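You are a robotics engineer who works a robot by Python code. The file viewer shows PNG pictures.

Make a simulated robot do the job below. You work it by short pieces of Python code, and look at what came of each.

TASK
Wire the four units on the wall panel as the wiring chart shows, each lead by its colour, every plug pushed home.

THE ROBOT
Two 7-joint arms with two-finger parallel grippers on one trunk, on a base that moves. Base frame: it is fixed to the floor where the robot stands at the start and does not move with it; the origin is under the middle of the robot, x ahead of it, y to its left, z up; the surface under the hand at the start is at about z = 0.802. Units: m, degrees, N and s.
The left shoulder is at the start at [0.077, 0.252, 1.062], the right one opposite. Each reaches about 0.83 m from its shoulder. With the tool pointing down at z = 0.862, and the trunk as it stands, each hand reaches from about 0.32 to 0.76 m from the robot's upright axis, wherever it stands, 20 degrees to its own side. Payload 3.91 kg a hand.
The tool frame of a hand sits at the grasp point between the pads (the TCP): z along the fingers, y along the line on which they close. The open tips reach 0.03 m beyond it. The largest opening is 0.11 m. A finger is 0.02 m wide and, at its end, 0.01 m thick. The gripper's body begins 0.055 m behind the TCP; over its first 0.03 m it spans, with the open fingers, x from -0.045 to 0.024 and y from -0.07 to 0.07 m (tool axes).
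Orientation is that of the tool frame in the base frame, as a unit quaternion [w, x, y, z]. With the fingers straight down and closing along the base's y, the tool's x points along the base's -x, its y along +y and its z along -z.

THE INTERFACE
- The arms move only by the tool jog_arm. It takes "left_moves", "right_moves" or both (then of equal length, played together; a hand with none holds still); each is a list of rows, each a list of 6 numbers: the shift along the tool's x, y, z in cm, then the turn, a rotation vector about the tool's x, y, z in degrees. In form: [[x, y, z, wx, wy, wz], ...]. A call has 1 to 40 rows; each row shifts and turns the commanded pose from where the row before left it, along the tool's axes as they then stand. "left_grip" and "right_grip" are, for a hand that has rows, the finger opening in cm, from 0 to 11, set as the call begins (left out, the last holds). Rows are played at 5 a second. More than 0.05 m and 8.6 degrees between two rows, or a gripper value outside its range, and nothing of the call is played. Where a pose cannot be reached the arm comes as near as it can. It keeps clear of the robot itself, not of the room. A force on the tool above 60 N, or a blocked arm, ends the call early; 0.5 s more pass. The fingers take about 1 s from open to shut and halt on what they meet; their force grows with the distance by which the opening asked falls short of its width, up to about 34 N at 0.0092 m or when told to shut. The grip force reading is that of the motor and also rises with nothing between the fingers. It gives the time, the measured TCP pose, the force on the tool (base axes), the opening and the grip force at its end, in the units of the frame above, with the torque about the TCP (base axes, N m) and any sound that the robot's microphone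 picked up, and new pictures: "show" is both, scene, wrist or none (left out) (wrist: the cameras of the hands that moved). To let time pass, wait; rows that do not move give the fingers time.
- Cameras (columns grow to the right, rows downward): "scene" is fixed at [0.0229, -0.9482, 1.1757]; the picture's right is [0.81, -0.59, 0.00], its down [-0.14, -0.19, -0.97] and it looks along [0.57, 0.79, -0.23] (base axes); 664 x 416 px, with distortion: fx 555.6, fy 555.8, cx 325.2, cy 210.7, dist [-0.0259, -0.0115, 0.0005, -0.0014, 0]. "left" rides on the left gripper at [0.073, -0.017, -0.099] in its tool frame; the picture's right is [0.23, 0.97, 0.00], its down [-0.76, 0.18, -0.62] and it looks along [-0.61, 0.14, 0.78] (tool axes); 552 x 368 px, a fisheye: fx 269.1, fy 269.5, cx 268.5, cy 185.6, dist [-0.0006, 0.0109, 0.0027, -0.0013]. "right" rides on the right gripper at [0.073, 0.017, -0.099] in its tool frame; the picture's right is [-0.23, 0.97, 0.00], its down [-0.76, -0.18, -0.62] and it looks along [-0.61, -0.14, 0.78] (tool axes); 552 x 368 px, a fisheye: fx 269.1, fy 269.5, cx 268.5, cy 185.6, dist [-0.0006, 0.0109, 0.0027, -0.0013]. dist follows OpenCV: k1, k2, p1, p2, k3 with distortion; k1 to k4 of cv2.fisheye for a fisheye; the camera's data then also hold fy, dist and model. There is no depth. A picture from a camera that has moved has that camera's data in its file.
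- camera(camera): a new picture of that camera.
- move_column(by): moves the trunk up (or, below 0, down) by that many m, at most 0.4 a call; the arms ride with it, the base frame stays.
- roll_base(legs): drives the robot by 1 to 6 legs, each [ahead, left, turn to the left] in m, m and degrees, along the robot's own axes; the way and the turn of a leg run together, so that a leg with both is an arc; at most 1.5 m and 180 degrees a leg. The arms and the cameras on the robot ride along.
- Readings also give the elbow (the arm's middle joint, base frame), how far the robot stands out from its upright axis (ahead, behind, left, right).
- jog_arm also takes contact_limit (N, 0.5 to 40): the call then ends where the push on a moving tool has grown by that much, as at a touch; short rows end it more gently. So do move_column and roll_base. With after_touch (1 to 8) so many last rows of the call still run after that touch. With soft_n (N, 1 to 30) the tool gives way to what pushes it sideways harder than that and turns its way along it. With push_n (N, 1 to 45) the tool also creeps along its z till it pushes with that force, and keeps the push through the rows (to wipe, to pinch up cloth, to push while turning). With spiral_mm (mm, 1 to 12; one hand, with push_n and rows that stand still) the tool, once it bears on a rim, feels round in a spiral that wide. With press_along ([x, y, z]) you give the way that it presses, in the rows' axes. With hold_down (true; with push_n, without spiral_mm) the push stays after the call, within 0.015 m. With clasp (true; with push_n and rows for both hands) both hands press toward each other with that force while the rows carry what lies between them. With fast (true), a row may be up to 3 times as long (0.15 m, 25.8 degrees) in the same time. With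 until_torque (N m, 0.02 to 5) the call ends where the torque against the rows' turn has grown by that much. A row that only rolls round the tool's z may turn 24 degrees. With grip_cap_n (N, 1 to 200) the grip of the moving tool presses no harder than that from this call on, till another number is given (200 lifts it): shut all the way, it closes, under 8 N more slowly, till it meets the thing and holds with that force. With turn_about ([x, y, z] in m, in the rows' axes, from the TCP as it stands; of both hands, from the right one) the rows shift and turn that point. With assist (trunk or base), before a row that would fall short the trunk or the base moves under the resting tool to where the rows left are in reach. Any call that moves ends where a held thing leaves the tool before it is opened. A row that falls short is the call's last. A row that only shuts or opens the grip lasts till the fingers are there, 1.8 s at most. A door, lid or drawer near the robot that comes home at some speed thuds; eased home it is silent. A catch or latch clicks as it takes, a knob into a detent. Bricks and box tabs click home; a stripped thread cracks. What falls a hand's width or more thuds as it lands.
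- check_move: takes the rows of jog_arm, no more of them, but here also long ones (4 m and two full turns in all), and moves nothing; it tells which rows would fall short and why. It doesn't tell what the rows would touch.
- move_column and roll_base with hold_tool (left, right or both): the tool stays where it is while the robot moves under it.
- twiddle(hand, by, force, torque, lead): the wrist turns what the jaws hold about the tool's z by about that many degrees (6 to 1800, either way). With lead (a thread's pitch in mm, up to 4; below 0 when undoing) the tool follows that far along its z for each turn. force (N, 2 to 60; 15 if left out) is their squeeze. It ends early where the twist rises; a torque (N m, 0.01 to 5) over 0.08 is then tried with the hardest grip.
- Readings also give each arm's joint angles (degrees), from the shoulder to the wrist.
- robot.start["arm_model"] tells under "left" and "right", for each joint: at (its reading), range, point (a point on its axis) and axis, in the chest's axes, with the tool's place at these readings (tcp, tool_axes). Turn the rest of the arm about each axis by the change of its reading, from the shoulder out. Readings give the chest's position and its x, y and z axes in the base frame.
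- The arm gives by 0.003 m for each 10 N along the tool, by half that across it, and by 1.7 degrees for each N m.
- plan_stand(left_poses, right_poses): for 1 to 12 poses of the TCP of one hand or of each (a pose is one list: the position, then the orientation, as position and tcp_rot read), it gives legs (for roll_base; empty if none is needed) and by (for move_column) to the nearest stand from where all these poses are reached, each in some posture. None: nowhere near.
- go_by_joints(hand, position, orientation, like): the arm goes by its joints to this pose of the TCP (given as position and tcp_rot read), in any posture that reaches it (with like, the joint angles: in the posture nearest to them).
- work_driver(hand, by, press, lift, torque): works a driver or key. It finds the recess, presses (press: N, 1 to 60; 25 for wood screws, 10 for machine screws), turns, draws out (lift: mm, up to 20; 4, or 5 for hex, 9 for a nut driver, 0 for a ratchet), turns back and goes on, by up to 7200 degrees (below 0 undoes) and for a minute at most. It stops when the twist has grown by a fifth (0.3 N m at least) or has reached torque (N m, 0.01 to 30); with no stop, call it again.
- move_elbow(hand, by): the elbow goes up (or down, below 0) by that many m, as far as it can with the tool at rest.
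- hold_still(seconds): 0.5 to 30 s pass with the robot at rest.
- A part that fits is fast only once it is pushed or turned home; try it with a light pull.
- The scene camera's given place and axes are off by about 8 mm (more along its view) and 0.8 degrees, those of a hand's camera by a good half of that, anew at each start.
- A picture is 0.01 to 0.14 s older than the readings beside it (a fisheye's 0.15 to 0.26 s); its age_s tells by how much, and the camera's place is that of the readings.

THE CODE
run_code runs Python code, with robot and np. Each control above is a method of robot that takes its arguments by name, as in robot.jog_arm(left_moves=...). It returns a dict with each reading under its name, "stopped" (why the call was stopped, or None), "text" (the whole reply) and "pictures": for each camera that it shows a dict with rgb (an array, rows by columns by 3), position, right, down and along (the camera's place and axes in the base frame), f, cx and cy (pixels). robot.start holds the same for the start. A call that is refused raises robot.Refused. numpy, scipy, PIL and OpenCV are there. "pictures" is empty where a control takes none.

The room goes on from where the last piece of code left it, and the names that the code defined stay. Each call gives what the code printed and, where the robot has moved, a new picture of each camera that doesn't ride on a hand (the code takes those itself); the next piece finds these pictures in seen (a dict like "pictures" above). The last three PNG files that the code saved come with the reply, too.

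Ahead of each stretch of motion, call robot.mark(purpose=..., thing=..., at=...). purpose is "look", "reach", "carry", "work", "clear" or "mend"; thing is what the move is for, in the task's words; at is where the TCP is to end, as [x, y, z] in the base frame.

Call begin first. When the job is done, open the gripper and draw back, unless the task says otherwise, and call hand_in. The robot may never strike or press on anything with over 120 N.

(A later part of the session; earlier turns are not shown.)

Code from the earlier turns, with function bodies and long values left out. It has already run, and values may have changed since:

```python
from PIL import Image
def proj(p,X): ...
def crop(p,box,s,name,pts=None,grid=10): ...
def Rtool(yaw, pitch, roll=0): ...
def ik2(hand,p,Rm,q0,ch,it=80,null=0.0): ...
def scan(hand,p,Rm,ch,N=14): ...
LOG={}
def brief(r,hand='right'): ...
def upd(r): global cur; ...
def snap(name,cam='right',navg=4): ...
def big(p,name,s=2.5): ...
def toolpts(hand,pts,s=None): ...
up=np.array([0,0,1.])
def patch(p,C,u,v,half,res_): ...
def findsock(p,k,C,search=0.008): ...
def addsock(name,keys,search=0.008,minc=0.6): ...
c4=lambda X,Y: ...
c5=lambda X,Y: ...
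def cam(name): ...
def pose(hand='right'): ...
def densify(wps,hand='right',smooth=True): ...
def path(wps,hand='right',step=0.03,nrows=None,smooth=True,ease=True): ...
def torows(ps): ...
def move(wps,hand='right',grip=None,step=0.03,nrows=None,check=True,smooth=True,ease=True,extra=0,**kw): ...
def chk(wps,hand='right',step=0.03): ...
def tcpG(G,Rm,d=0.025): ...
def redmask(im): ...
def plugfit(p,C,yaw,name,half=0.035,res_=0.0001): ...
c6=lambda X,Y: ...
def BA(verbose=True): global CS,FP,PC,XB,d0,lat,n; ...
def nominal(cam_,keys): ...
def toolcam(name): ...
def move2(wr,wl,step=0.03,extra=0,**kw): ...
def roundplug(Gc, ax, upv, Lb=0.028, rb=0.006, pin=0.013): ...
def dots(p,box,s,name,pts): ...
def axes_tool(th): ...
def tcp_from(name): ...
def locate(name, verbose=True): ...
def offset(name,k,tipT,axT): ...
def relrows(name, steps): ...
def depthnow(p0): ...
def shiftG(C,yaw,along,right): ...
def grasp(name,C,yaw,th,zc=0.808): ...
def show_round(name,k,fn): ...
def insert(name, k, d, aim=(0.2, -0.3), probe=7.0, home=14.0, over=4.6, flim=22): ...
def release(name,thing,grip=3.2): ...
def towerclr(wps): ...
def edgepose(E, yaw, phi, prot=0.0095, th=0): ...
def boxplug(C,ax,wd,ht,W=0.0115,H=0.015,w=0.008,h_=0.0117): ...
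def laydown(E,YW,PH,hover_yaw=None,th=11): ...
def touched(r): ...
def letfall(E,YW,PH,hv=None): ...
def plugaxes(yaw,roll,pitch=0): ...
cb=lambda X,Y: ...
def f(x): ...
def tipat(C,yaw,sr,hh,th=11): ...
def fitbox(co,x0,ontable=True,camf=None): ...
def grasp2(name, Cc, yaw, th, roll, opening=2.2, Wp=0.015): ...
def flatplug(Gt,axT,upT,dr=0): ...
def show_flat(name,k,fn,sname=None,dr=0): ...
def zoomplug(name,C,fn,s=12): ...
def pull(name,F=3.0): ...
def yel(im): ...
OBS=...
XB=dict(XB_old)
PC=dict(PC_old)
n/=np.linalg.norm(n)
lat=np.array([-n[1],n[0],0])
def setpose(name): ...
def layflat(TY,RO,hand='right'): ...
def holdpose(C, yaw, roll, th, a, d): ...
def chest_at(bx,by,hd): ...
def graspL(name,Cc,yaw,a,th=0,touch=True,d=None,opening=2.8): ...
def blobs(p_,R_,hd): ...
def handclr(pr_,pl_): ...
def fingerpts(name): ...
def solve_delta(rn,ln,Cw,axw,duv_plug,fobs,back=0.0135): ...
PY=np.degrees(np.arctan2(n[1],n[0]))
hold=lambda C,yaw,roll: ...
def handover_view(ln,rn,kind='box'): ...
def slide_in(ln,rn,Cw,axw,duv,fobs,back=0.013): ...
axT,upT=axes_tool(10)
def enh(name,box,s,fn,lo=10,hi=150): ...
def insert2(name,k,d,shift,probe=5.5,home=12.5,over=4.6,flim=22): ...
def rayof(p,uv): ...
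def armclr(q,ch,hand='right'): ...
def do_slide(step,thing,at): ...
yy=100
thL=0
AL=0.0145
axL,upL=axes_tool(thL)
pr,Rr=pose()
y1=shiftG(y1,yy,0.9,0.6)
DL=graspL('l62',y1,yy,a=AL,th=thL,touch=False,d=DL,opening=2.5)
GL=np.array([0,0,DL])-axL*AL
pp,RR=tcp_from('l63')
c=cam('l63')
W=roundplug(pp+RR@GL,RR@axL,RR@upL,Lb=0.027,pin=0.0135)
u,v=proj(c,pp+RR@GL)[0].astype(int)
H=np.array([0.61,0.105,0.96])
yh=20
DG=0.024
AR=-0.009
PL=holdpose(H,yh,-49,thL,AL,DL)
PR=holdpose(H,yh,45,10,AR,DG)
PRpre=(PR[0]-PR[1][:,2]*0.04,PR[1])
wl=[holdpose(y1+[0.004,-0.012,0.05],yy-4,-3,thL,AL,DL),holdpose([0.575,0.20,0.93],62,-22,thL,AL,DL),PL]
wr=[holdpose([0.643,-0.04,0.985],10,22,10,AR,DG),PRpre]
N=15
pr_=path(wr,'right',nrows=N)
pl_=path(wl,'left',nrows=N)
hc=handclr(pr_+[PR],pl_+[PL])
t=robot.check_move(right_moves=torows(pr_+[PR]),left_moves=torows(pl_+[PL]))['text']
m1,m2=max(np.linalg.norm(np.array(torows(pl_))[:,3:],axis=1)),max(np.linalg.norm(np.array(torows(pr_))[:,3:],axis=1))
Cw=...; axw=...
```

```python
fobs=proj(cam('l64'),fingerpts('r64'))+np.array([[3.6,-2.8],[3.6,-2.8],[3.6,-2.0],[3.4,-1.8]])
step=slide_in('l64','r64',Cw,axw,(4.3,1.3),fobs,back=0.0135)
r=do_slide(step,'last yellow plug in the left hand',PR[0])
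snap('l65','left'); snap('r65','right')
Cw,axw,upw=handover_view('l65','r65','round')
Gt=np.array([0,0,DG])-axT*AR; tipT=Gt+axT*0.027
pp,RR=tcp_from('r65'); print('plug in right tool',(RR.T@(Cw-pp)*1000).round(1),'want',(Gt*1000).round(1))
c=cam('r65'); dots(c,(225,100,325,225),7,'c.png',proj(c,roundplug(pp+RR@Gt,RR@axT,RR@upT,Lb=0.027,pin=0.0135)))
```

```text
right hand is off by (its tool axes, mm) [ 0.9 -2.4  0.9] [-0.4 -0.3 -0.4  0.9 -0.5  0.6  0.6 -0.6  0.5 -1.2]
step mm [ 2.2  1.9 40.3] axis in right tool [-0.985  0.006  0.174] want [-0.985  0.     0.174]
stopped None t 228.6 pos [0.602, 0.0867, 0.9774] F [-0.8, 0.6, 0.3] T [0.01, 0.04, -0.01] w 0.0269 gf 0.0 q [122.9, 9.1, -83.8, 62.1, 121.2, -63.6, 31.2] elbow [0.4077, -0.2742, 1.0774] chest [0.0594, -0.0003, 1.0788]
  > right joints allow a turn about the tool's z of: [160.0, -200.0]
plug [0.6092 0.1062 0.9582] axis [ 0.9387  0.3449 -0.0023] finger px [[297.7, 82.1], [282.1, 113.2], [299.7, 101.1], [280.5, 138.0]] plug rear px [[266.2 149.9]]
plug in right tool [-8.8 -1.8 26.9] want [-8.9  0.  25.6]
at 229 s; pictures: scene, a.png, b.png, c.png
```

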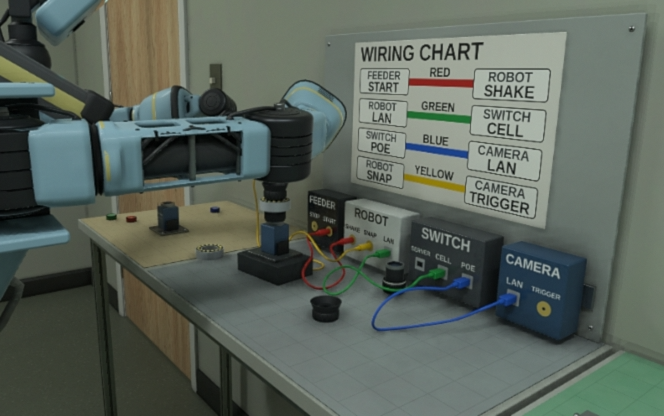

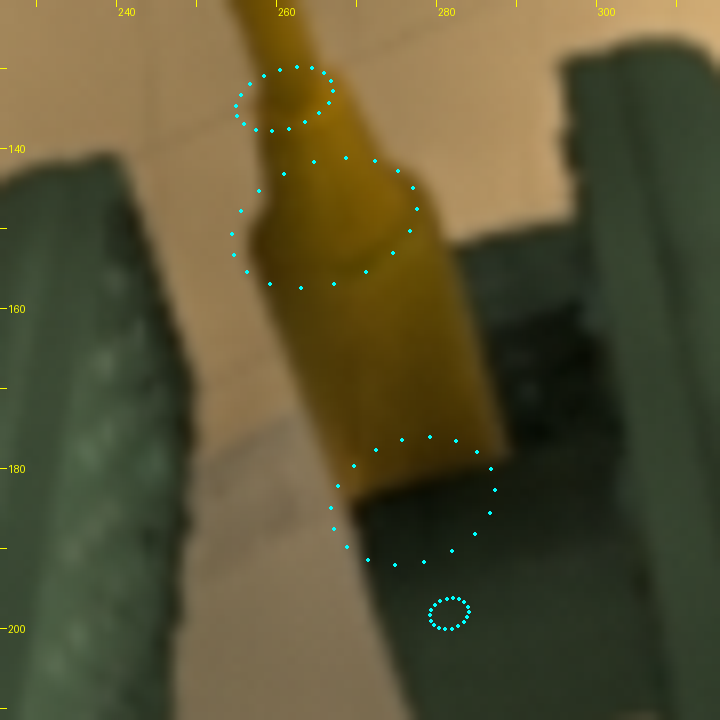

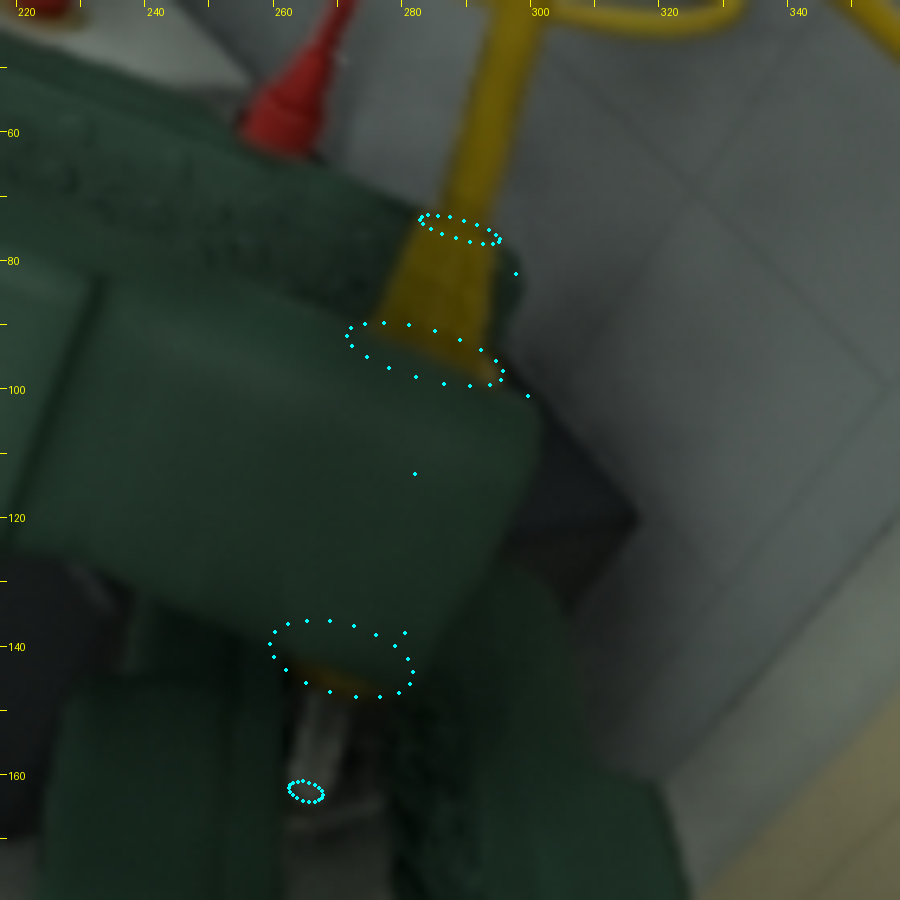

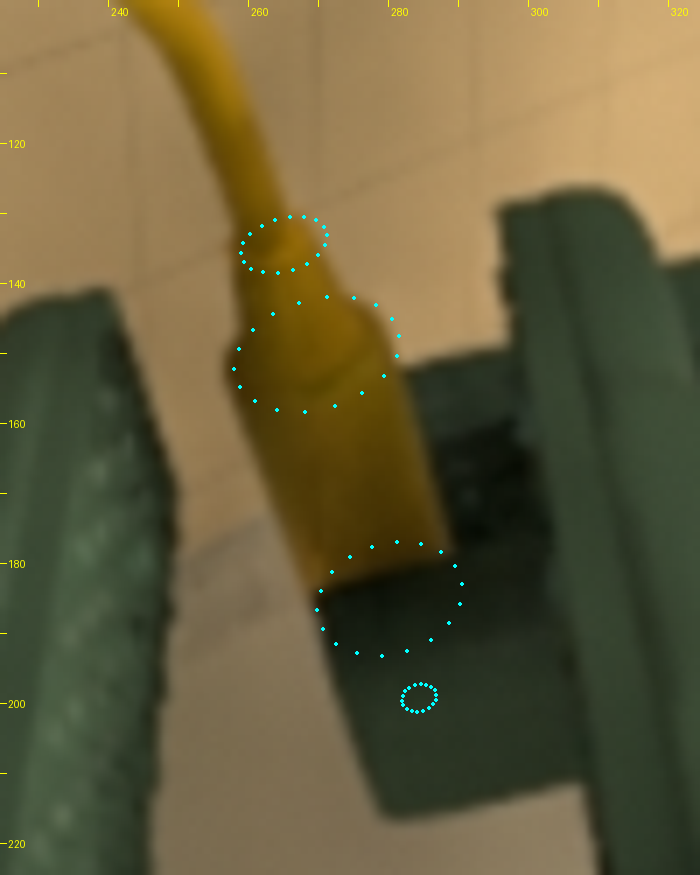

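```python
r=upd(robot.jog_arm(right_moves=[[0]*6]*3,right_grip=0)); brief(r); brief(r,'left')
if 0.0100<r['right_gripper_width']<0.0120:
    pl,Rl=pose('left')
    robot.mark(purpose='clear',thing='last yellow plug, passed to the right hand',at=list((pl-Rl[:,2]*0.035).round(3)))
    r=upd(robot.jog_arm(left_moves=[[0]*6,[0]*6,[-0.2,0,-0.5,0,0,0],[-0.2,0,-1.3,0,0,0],[0,0,-1.7,0,0,0]],left_grip=2.4)); brief(r,'left')
snap('r66','right',8); snap('l66','left',8); pp,RR=tcp_from('r66'); c=cam('r66')
W=roundplug(pp+RR@Gt,RR@axT,RR@upT,Lb=0.027,pin=0.0135)
a=dots(c,(235,110,315,215),7,'a.png',proj(c,W)); b=enh('r66',(235,110,315,215),7,'a.png',0,150); b2=enh('r41',(235,110,315,215),7,'a.png',0,150)
Image.fromarray(np.hstack([np.array(a),np.array(b),np.array(b2)])).save('a.png')
cL=cam('l66'); u,v=proj(cL,pp+RR@Gt)[0].astype(int)
dots(cL,(u-50,v-50,u+50,v+50),8,'b.png',proj(cL,np.vstack([W,fingerpts('r66')])))
pre=XB['TRIG']-n*0.033
for roll in (0,-8,8):
    wr=[hold([0.638,0.03,0.955],10,24),hold([0.65,-0.08,0.95],0,5),hold([0.64,-0.25,0.94],-4,0),hold([0.64,-0.42,0.925],-4,roll/2),hold(pre+[-0.008,0.004,0.035],PY,roll),hold(pre,PY,roll),hold(pre+n*0.026,PY,roll)]
    print(roll,robot.check_move(right_moves=torows(path(wr,'right',0.026)))['text'])
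towerclr(wr)
```

```text
stopped None t 229.8 pos [0.6021, 0.0865, 0.9772] F [0.5, -1.5, -0.5] T [-0.02, 0.01, 0.0] w 0.0112 gf 34.6 q [122.9, 9.1, -83.8, 62.1, 121.2, -63.6, 31.2] elbow [0.4077, -0.2742, 1.0774] chest [0.0594, -0.0003, 1.0788]
  > right joints allow a turn about the tool's z of: [160.0, -200.0]
stopped None t 229.8 pos [0.6153, 0.1294, 0.9767] F [-1.0, 1.2, 0.1] T [-0.02, 0.01, -0.03] w 0.0111 gf 34.1 q [115.1, 43.7, -74.4, 90.9, 107.0, -56.4, 61.5] elbow [0.3371, 0.4597, 1.046] chest [0.0594, -0.0003, 1.0788]
  > right joints allow a turn about the tool's z of: [160.0, -200.0]
stopped None t 231.5 pos [0.6107, 0.1546, 0.9993] F [-0.6, 0.2, -0.1] T [0.01, 0.04, -0.01] w 0.0239 gf 0.0 q [116.2, 46.5, -72.1, 91.1, 109.7, -60.2, 59.6] elbow [0.3266, 0.4726, 1.0505] chest [0.0594, -0.0003, 1.0788]
  > left joints allow a turn about the tool's z of: [230.0, -140.0]
0 every row is in reach
-8 every row is in reach
8 right hand would fall short: row 29, 30 (row 29: the arm is stretched; short by 0.005 m and 0.0 degrees; the last pose is in reach with the trunk moved by -0.15 m; with assist the robot looks for a place from which the rows are in reach)
tower clearance 0.052
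at 232 s; pictures: scene, a.png, b.png
```

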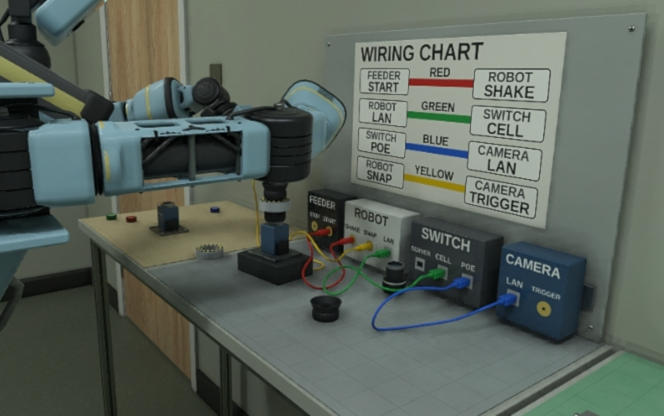

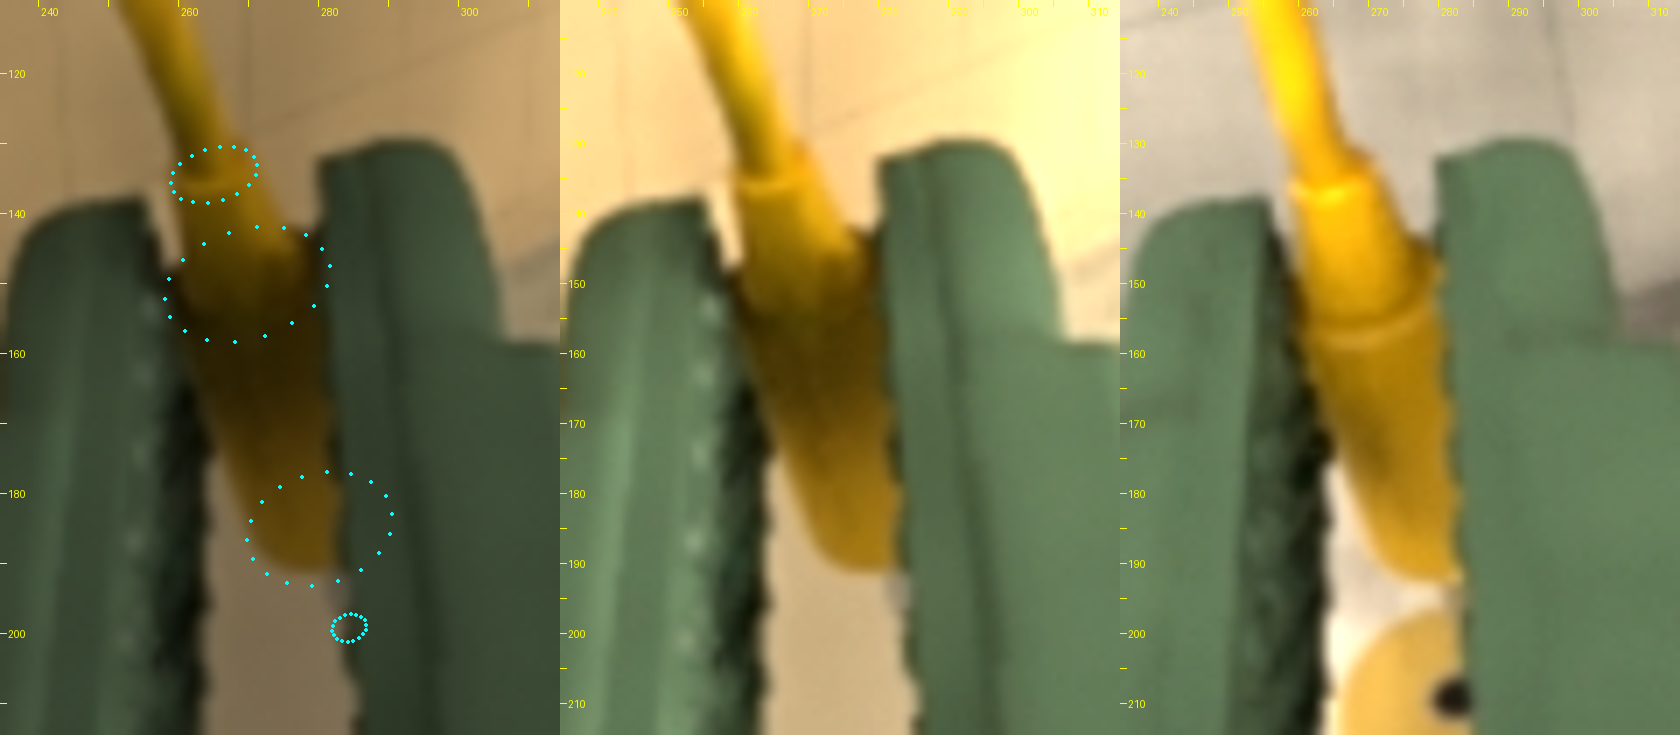

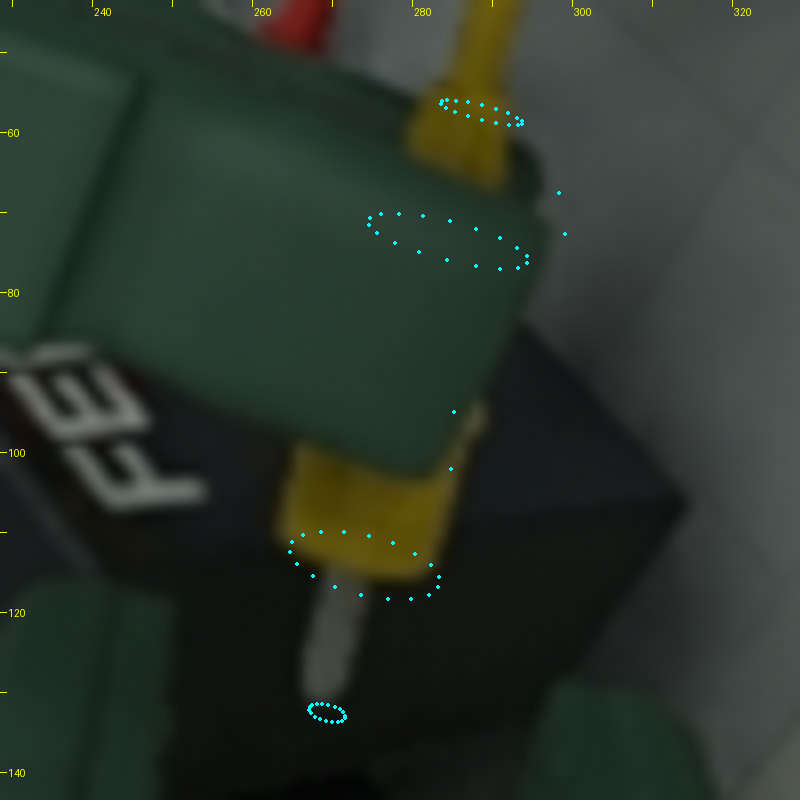

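```python
Gt=Gt+np.array([0.0003,0,0.0007]); tipT=Gt+axT*0.027; DG=0.0246; AR=-0.0086
wr=[hold([0.638,0.03,0.955],10,24),hold([0.65,-0.08,0.95],0,5),hold([0.642,-0.22,0.945],-4,0),hold([0.638,-0.33,0.94],-4,-3)]
wl=[(np.array([0.58,0.21,1.02]),Rtool(15,0,-28)),(np.array([0.52,0.28,1.02]),Rtool(10,0,0))]
towerclr(wr)
pr_=path(wr,'right',0.026); pl_=path(wl,'left',nrows=len(pr_)-1); hc=handclr(pr_,pl_); print(len(pr_),hc.min())
t=robot.check_move(right_moves=torows(pr_),left_moves=torows(pl_))['text']; print(t)
if 'every row' in t and hc.min()>0.03:
    robot.mark(purpose='carry',thing='last yellow plug to CAMERA TRIGGER',at=list(hold(pre,PY,-8)[0].round(3)))
    r=move2(wr,wl,step=0.026,extra=1,left_grip=6)
    snap('r67','right'); snap('s67','scene',8)
    big(LOG['r67'],'a.png',2); crop(LOG['s67'],(220,170,470,340),5,'c.png')
```

```text
tower clearance 0.052
21 0.071
every row is in reach
stopped None t 236.1 pos [0.6263, -0.3286, 0.9649] F [-0.3, 0.4, -0.4] T [0.0, 0.03, 0.04] w 0.0112 gf 33.6 q [144.0, 43.7, -109.7, 80.0, 97.7, -82.5, 37.8] elbow [0.3204, -0.4646, 1.1501] chest [0.0591, 0.0005, 1.0738]
  > left joints allow a turn about the tool's z of: [230.0, -110.0]
  > right joints allow a turn about the tool's z of: [130.0, -210.0]
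stopped None t 236.1 pos [0.5196, 0.2796, 1.0205] F [-0.2, -0.2, -1.1] T [0.0, -0.04, 0.03] w 0.0601 gf 0.1 q [135.7, 49.4, -83.3, 97.6, 101.2, -105.8, 60.6] elbow [0.3052, 0.4829, 1.1241] chest [0.0591, 0.0005, 1.0738]
  > left joints allow a turn about the tool's z of: [230.0, -110.0]
  > right joints allow a turn about the tool's z of: [130.0, -210.0]
at 236 s; pictures: scene, a.png, c.png
```

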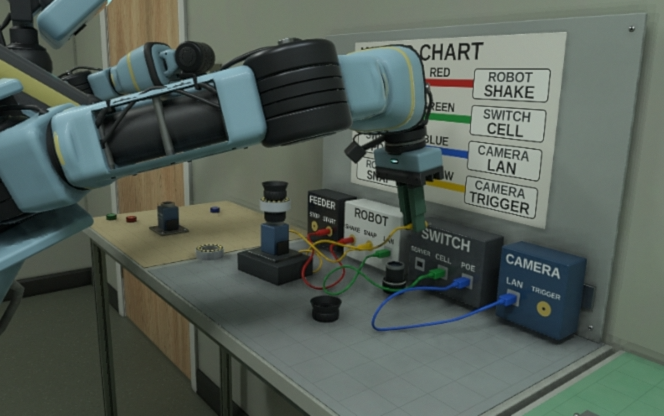

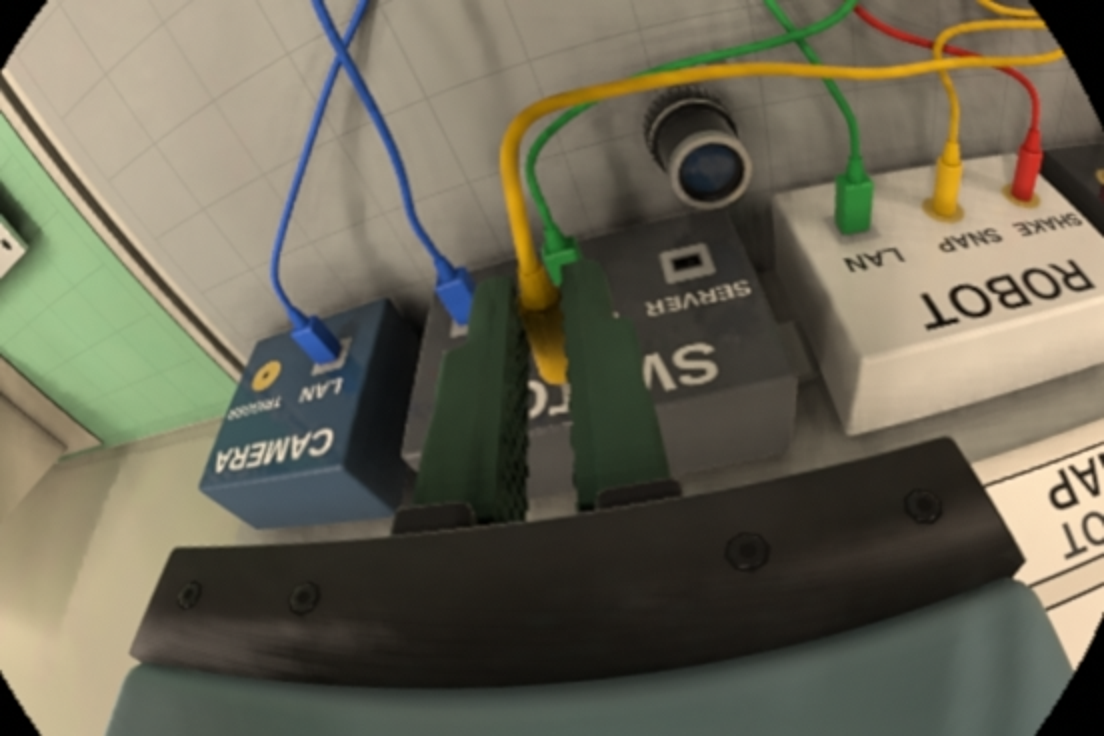

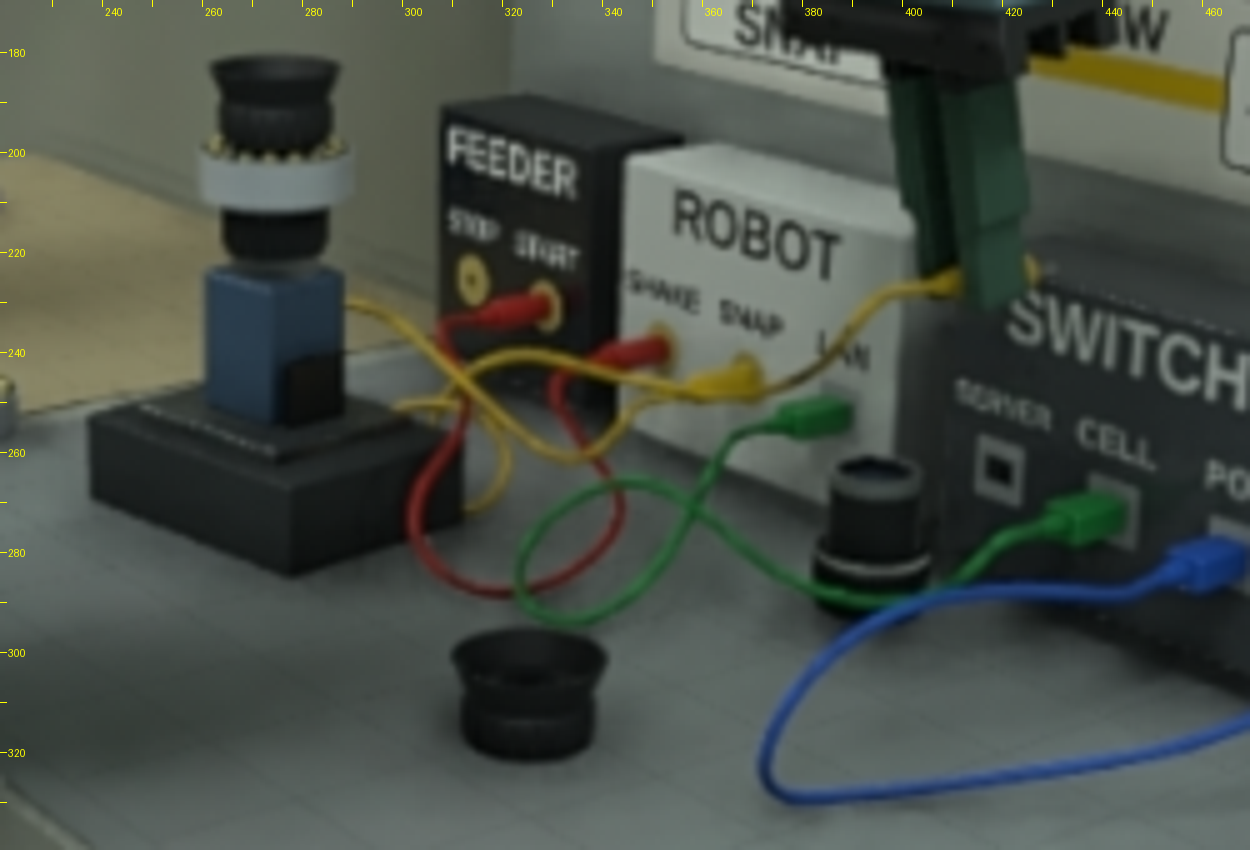

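```python
snap('l67','left',10); big(LOG['l67'],'a.png',2)
u,v=proj(cam('l67'),np.array([0.6,-0.04,0.83]))[0].astype(int); print(u,v)
enh('l67',(max(u-50,0),v-60,max(u-50,0)+110,v+50),9,'b.png',0,140)
snap('s68','scene',16); enh('s68',(280,215,350,285),14,'c.png',0,160)
```

```text
26 61
at 236 s; pictures: a.png, b.png, c.png
```

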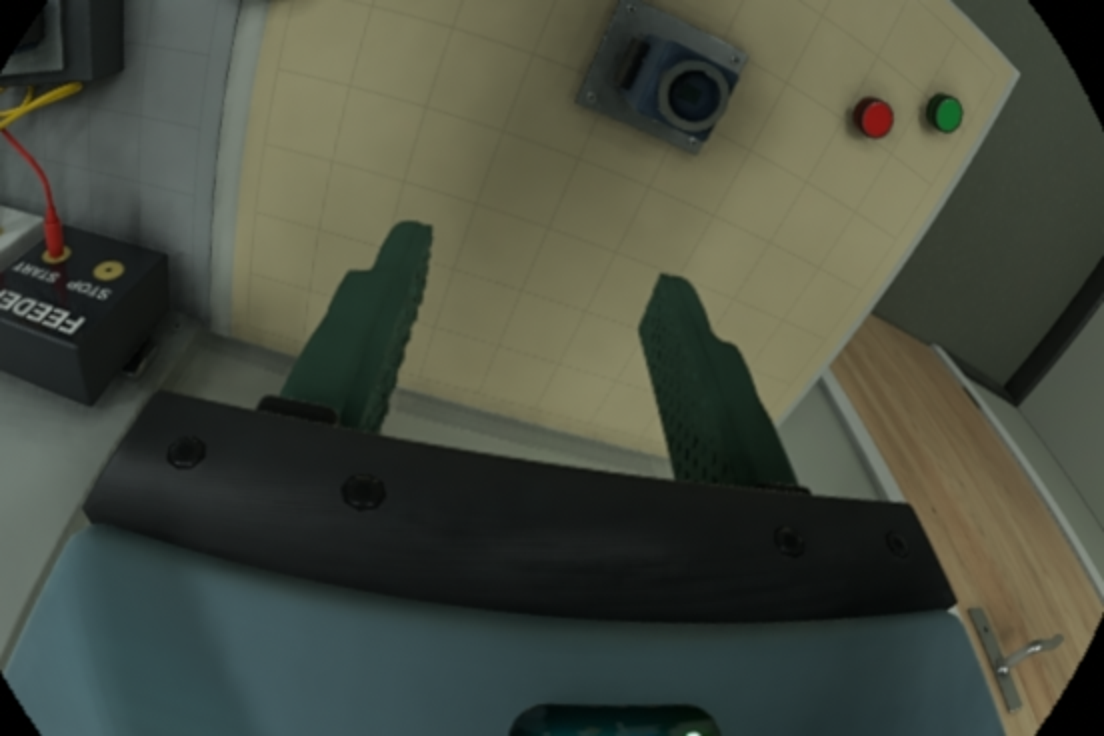

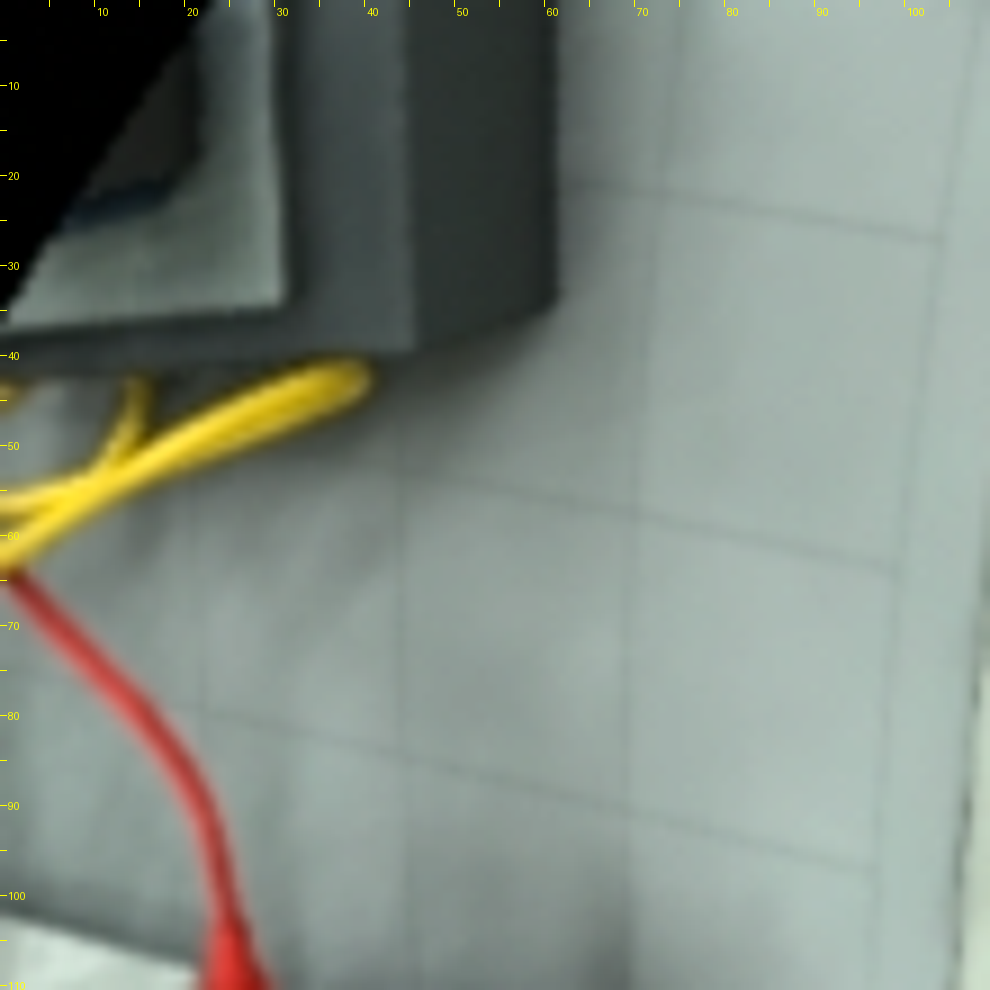

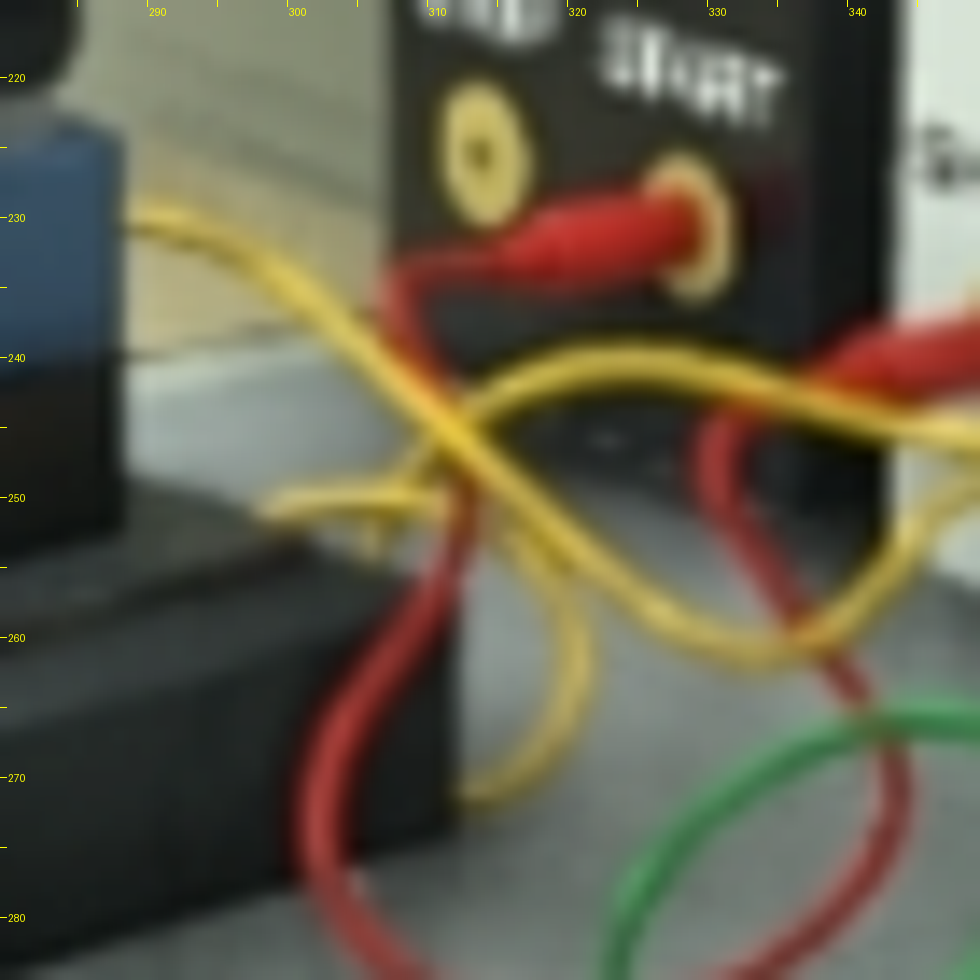

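```python
pre=XB['TRIG']-n*0.033
wr=[hold([0.645,-0.44,0.925],-4,-6),hold(pre+[-0.008,0.004,0.035],PY,-8),hold(pre,PY,-8)]
r=move(wr,'right',step=0.022,extra=2,contact_limit=4)
snap('r69','right',8); snap('s69','scene',8)
addsock('r69',['SERVER','TRIG','STOP']); 
big(LOG['r69'],'a.png',2); crop(LOG['s69'],(260,190,600,350),4,'c.png')
```

```text
stopped None t 246.5 pos [0.6617, -0.5236, 0.8758] F [-0.3, 0.9, 0.6] T [0.05, 0.01, -0.01] w 0.0112 gf 33.6 q [132.5, 47.0, -113.4, 50.8, 97.2, -72.3, -0.3] elbow [0.3229, -0.4772, 1.0917] chest [0.0607, -0.0004, 1.0733]
  > right joints allow a turn about the tool's z of: [170.0, -170.0]
err mm [-0.8  0.2  0.9] deg [-0.3   0.06  0.15]
r69 SERVER [594.7 188.9] 0.0 [-8. -8.]
r69 TRIG [285.2 204.6] 0.39 [1.4 0.8]
r69 STOP [698.5 172.2] 0.0 [-8. -8.]
at 246 s; pictures: scene, a.png, c.png
```

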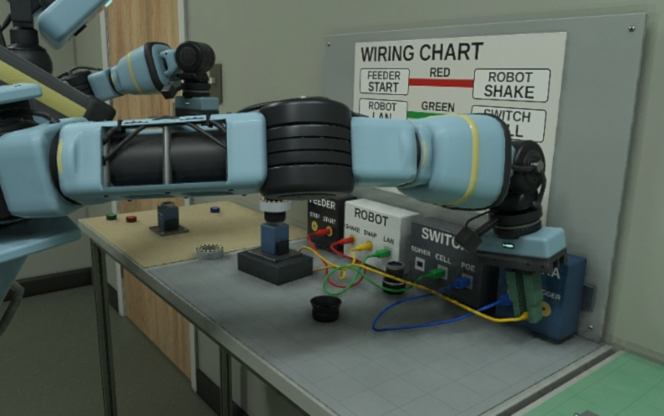

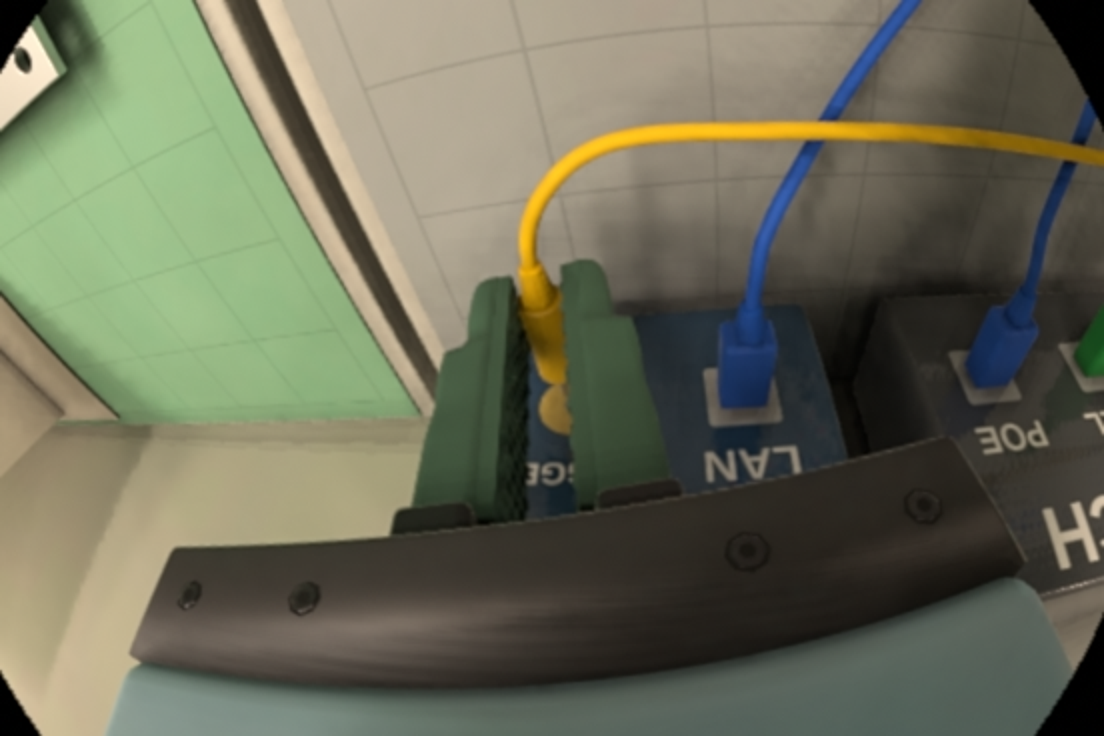

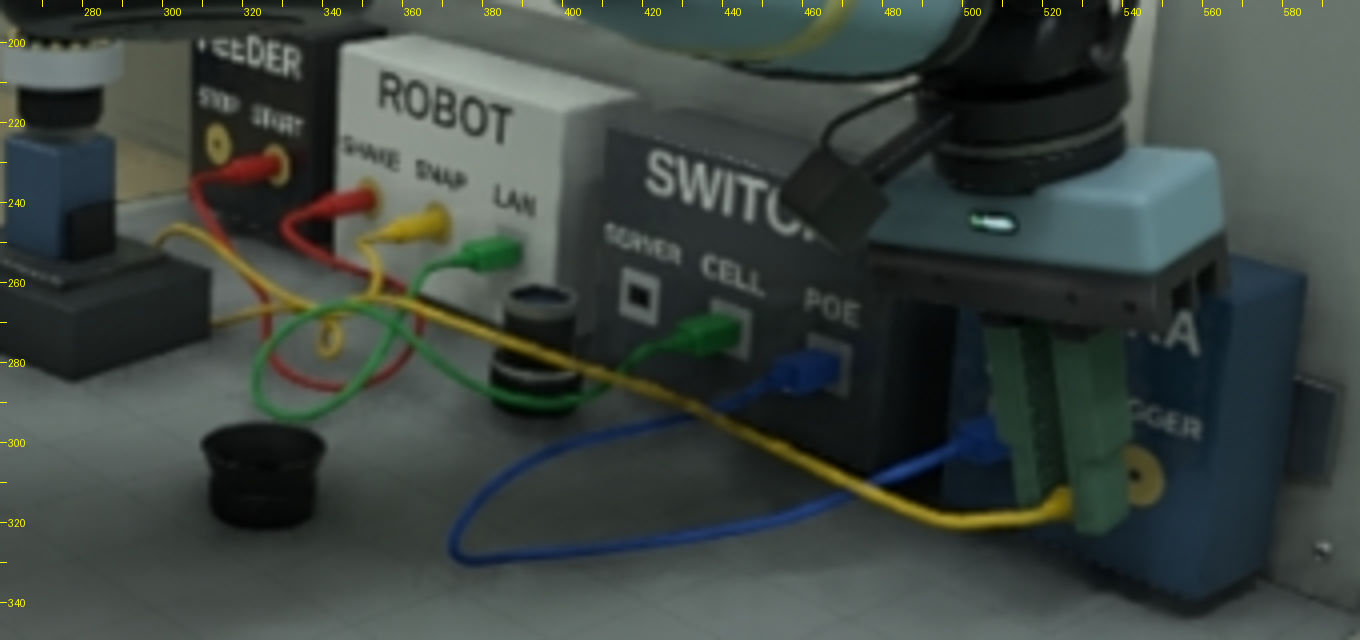

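```python
c=cam('r69')
sq=lambda k:[XB[k]+lat*a+up*b for a in(-.011,.011) for b in(-.011,.011)]
print(proj(c,sq('CLAN')).round(1),proj(c,sq('POE')).round(1))
a=dots(c,(345,170,400,220),12,'a.png',proj(c,sq('CLAN'))); b=dots(c,(468,162,523,212),12,'a.png',proj(c,sq('POE')))
Image.fromarray(np.hstack([np.array(a),np.array(b)])).save('a.png')
offset('r69','TRIG',tipT,axT); show_round('r69','TRIG','b.png')
pp,RR=tcp_from('r69'); cs=cam('s69'); 
dots(cs,(505,285,560,335),16,'c.png',proj(cs,np.vstack([roundplug(pp+RR@Gt,RR@axT,RR@upT,Lb=0.027,pin=0.0135),[XB['TRIG']+0.0115*(np.cos(t)*lat+np.sin(t)*up) for t in np.radians(np.arange(0,360,15))],[XB['TRIG']],fingerpts('r69')])))
```

```text
[[351.8 187.8]
 [355.  216.8]
 [385.4 185.6]
 [391.3 214.4]] [[473.9 179.3]
 [485.3 205.9]
 [498.8 177.5]
 [511.1 203. ]]
tip rel. socket (depth, left, up) mm [-7.  -0.7 -0.5] axis (left, up) deg [ 0.11 -0.16] roll -8.37
at 246 s; pictures: a.png, b.png, c.png
```

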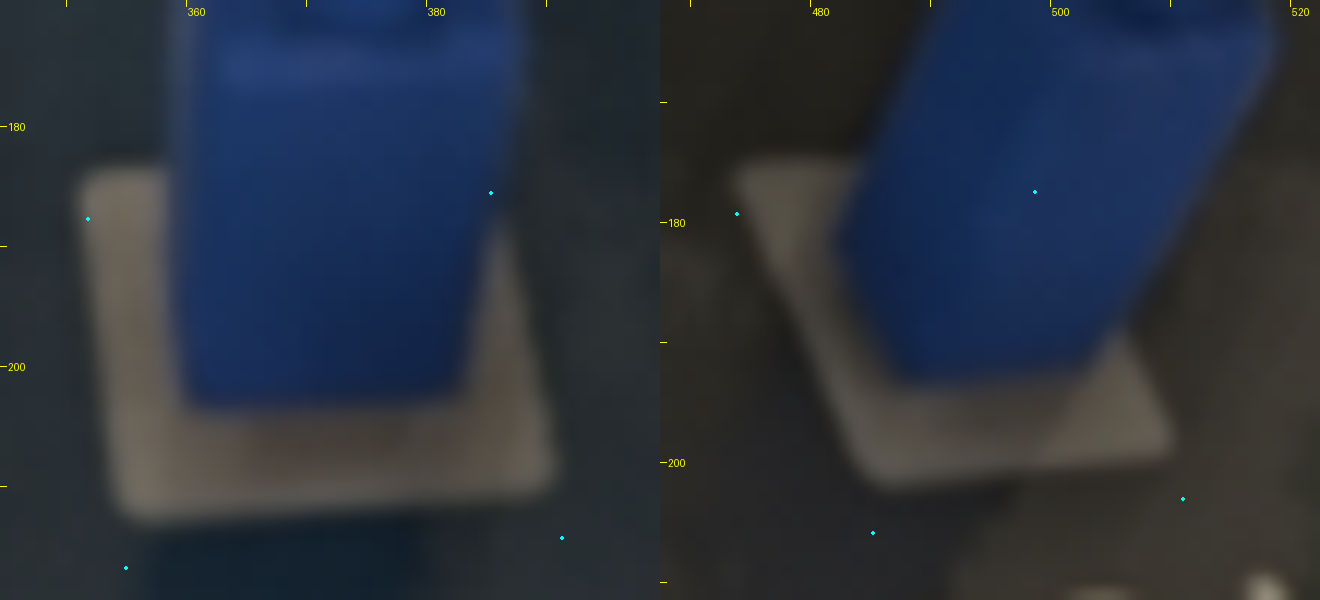

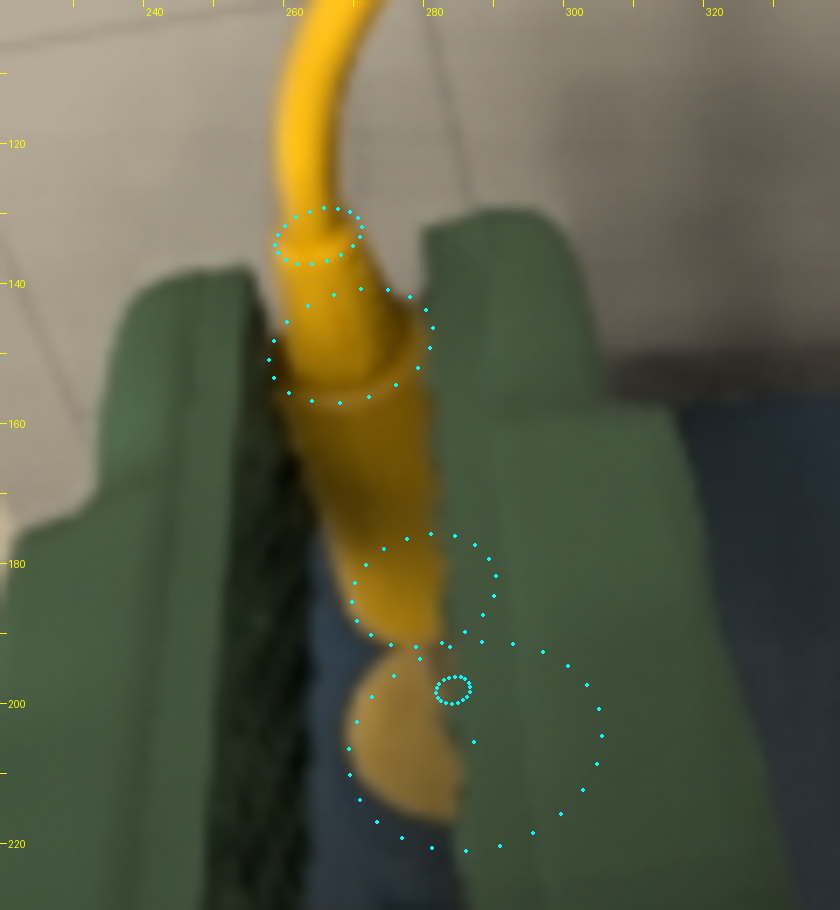

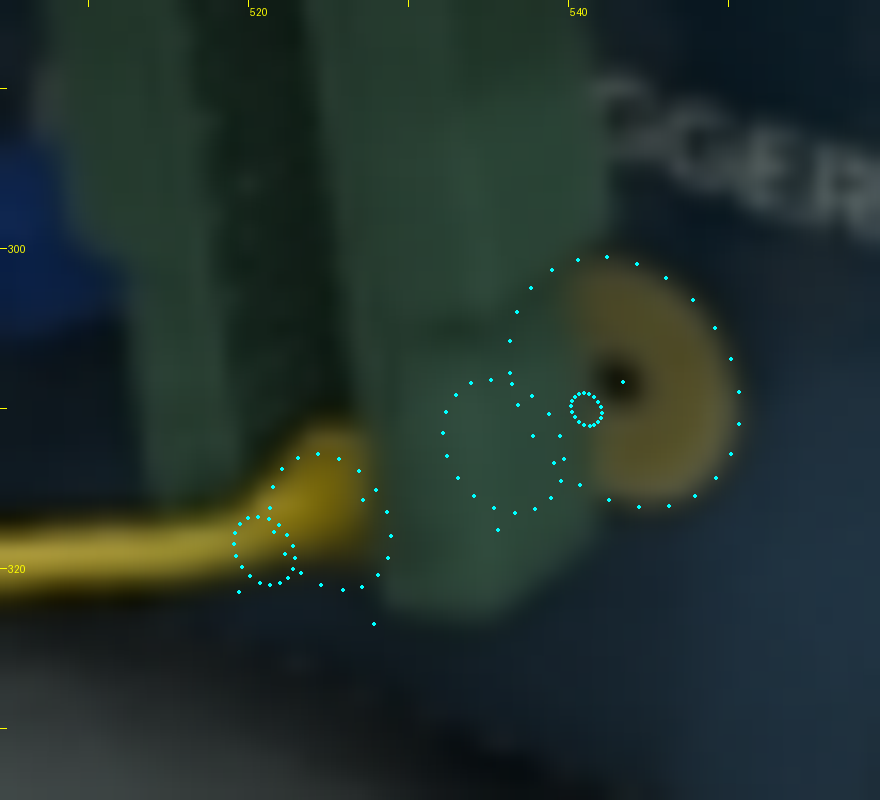

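```python
PC.pop('r69',None); c=cam('r69')
OBS[:]=[o for o in OBS if o[0]!='r69']
for k,dv in [('CLAN',(-0.7,-4.0)),('POE',(-0.5,-3.9)),('TRIG',(-0.6,-4.0))]:
    OBS.append(('r69',k,proj(c,XB[k])[0]+np.array(dv),0.3))
locate('r69'); d=offset('r69','TRIG',tipT,axT); show_round('r69','TRIG','b.png')
pp,RR=tcp_from('r69')
pts=proj(cs,np.vstack([roundplug(pp+RR@Gt,RR@axT,RR@upT,Lb=0.027,pin=0.0135),[XB['TRIG']],fingerpts('r69')]))
a=dots(cs,(508,295,553,330),18,'c.png',pts); b=enh('s69',(508,295,553,330),18,'c.png',0,130)
Image.fromarray(np.hstack([np.array(a),np.array(b)])).save('c.png')
p0=pp+RR@(Gt-axT*0.018); print('scene px per mm: depth',(proj(cs,p0+n*0.001)-proj(cs,p0)).round(2),'left',(proj(cs,p0+lat*0.001)-proj(cs,p0)).round(2),'up',(proj(cs,p0+up*0.001)-proj(cs,p0)).round(2))
# reference: same overlay for the earlier, well-located pose at CELL
pp2,RR2=tcp_from('r60'); cs2=cam('s60'); u,v=proj(cs2,pp2+RR2@Gt)[0].astype(int)
dots(cs2,(u-22,v-20,u+23,v+15),18,'a.png',proj(cs2,fingerpts('r60')))
```

```text
r69 shift [ 0.4  2.3 -0.1] [-0.06  0.01  0.04] res [[0.1, -0.1], [-0.0, 0.1], [-0.0, 0.1]]
tip rel. socket (depth, left, up) mm [-5.5 -0.4  1.4] axis (left, up) deg [ 0.1 -0.1] roll -8.35
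scene px per mm: depth [[ 0.41 -0.18]] left [[-0.63 -0.24]] up [[ 0.07 -0.67]]
at 246 s; pictures: b.png, c.png, a.png
```

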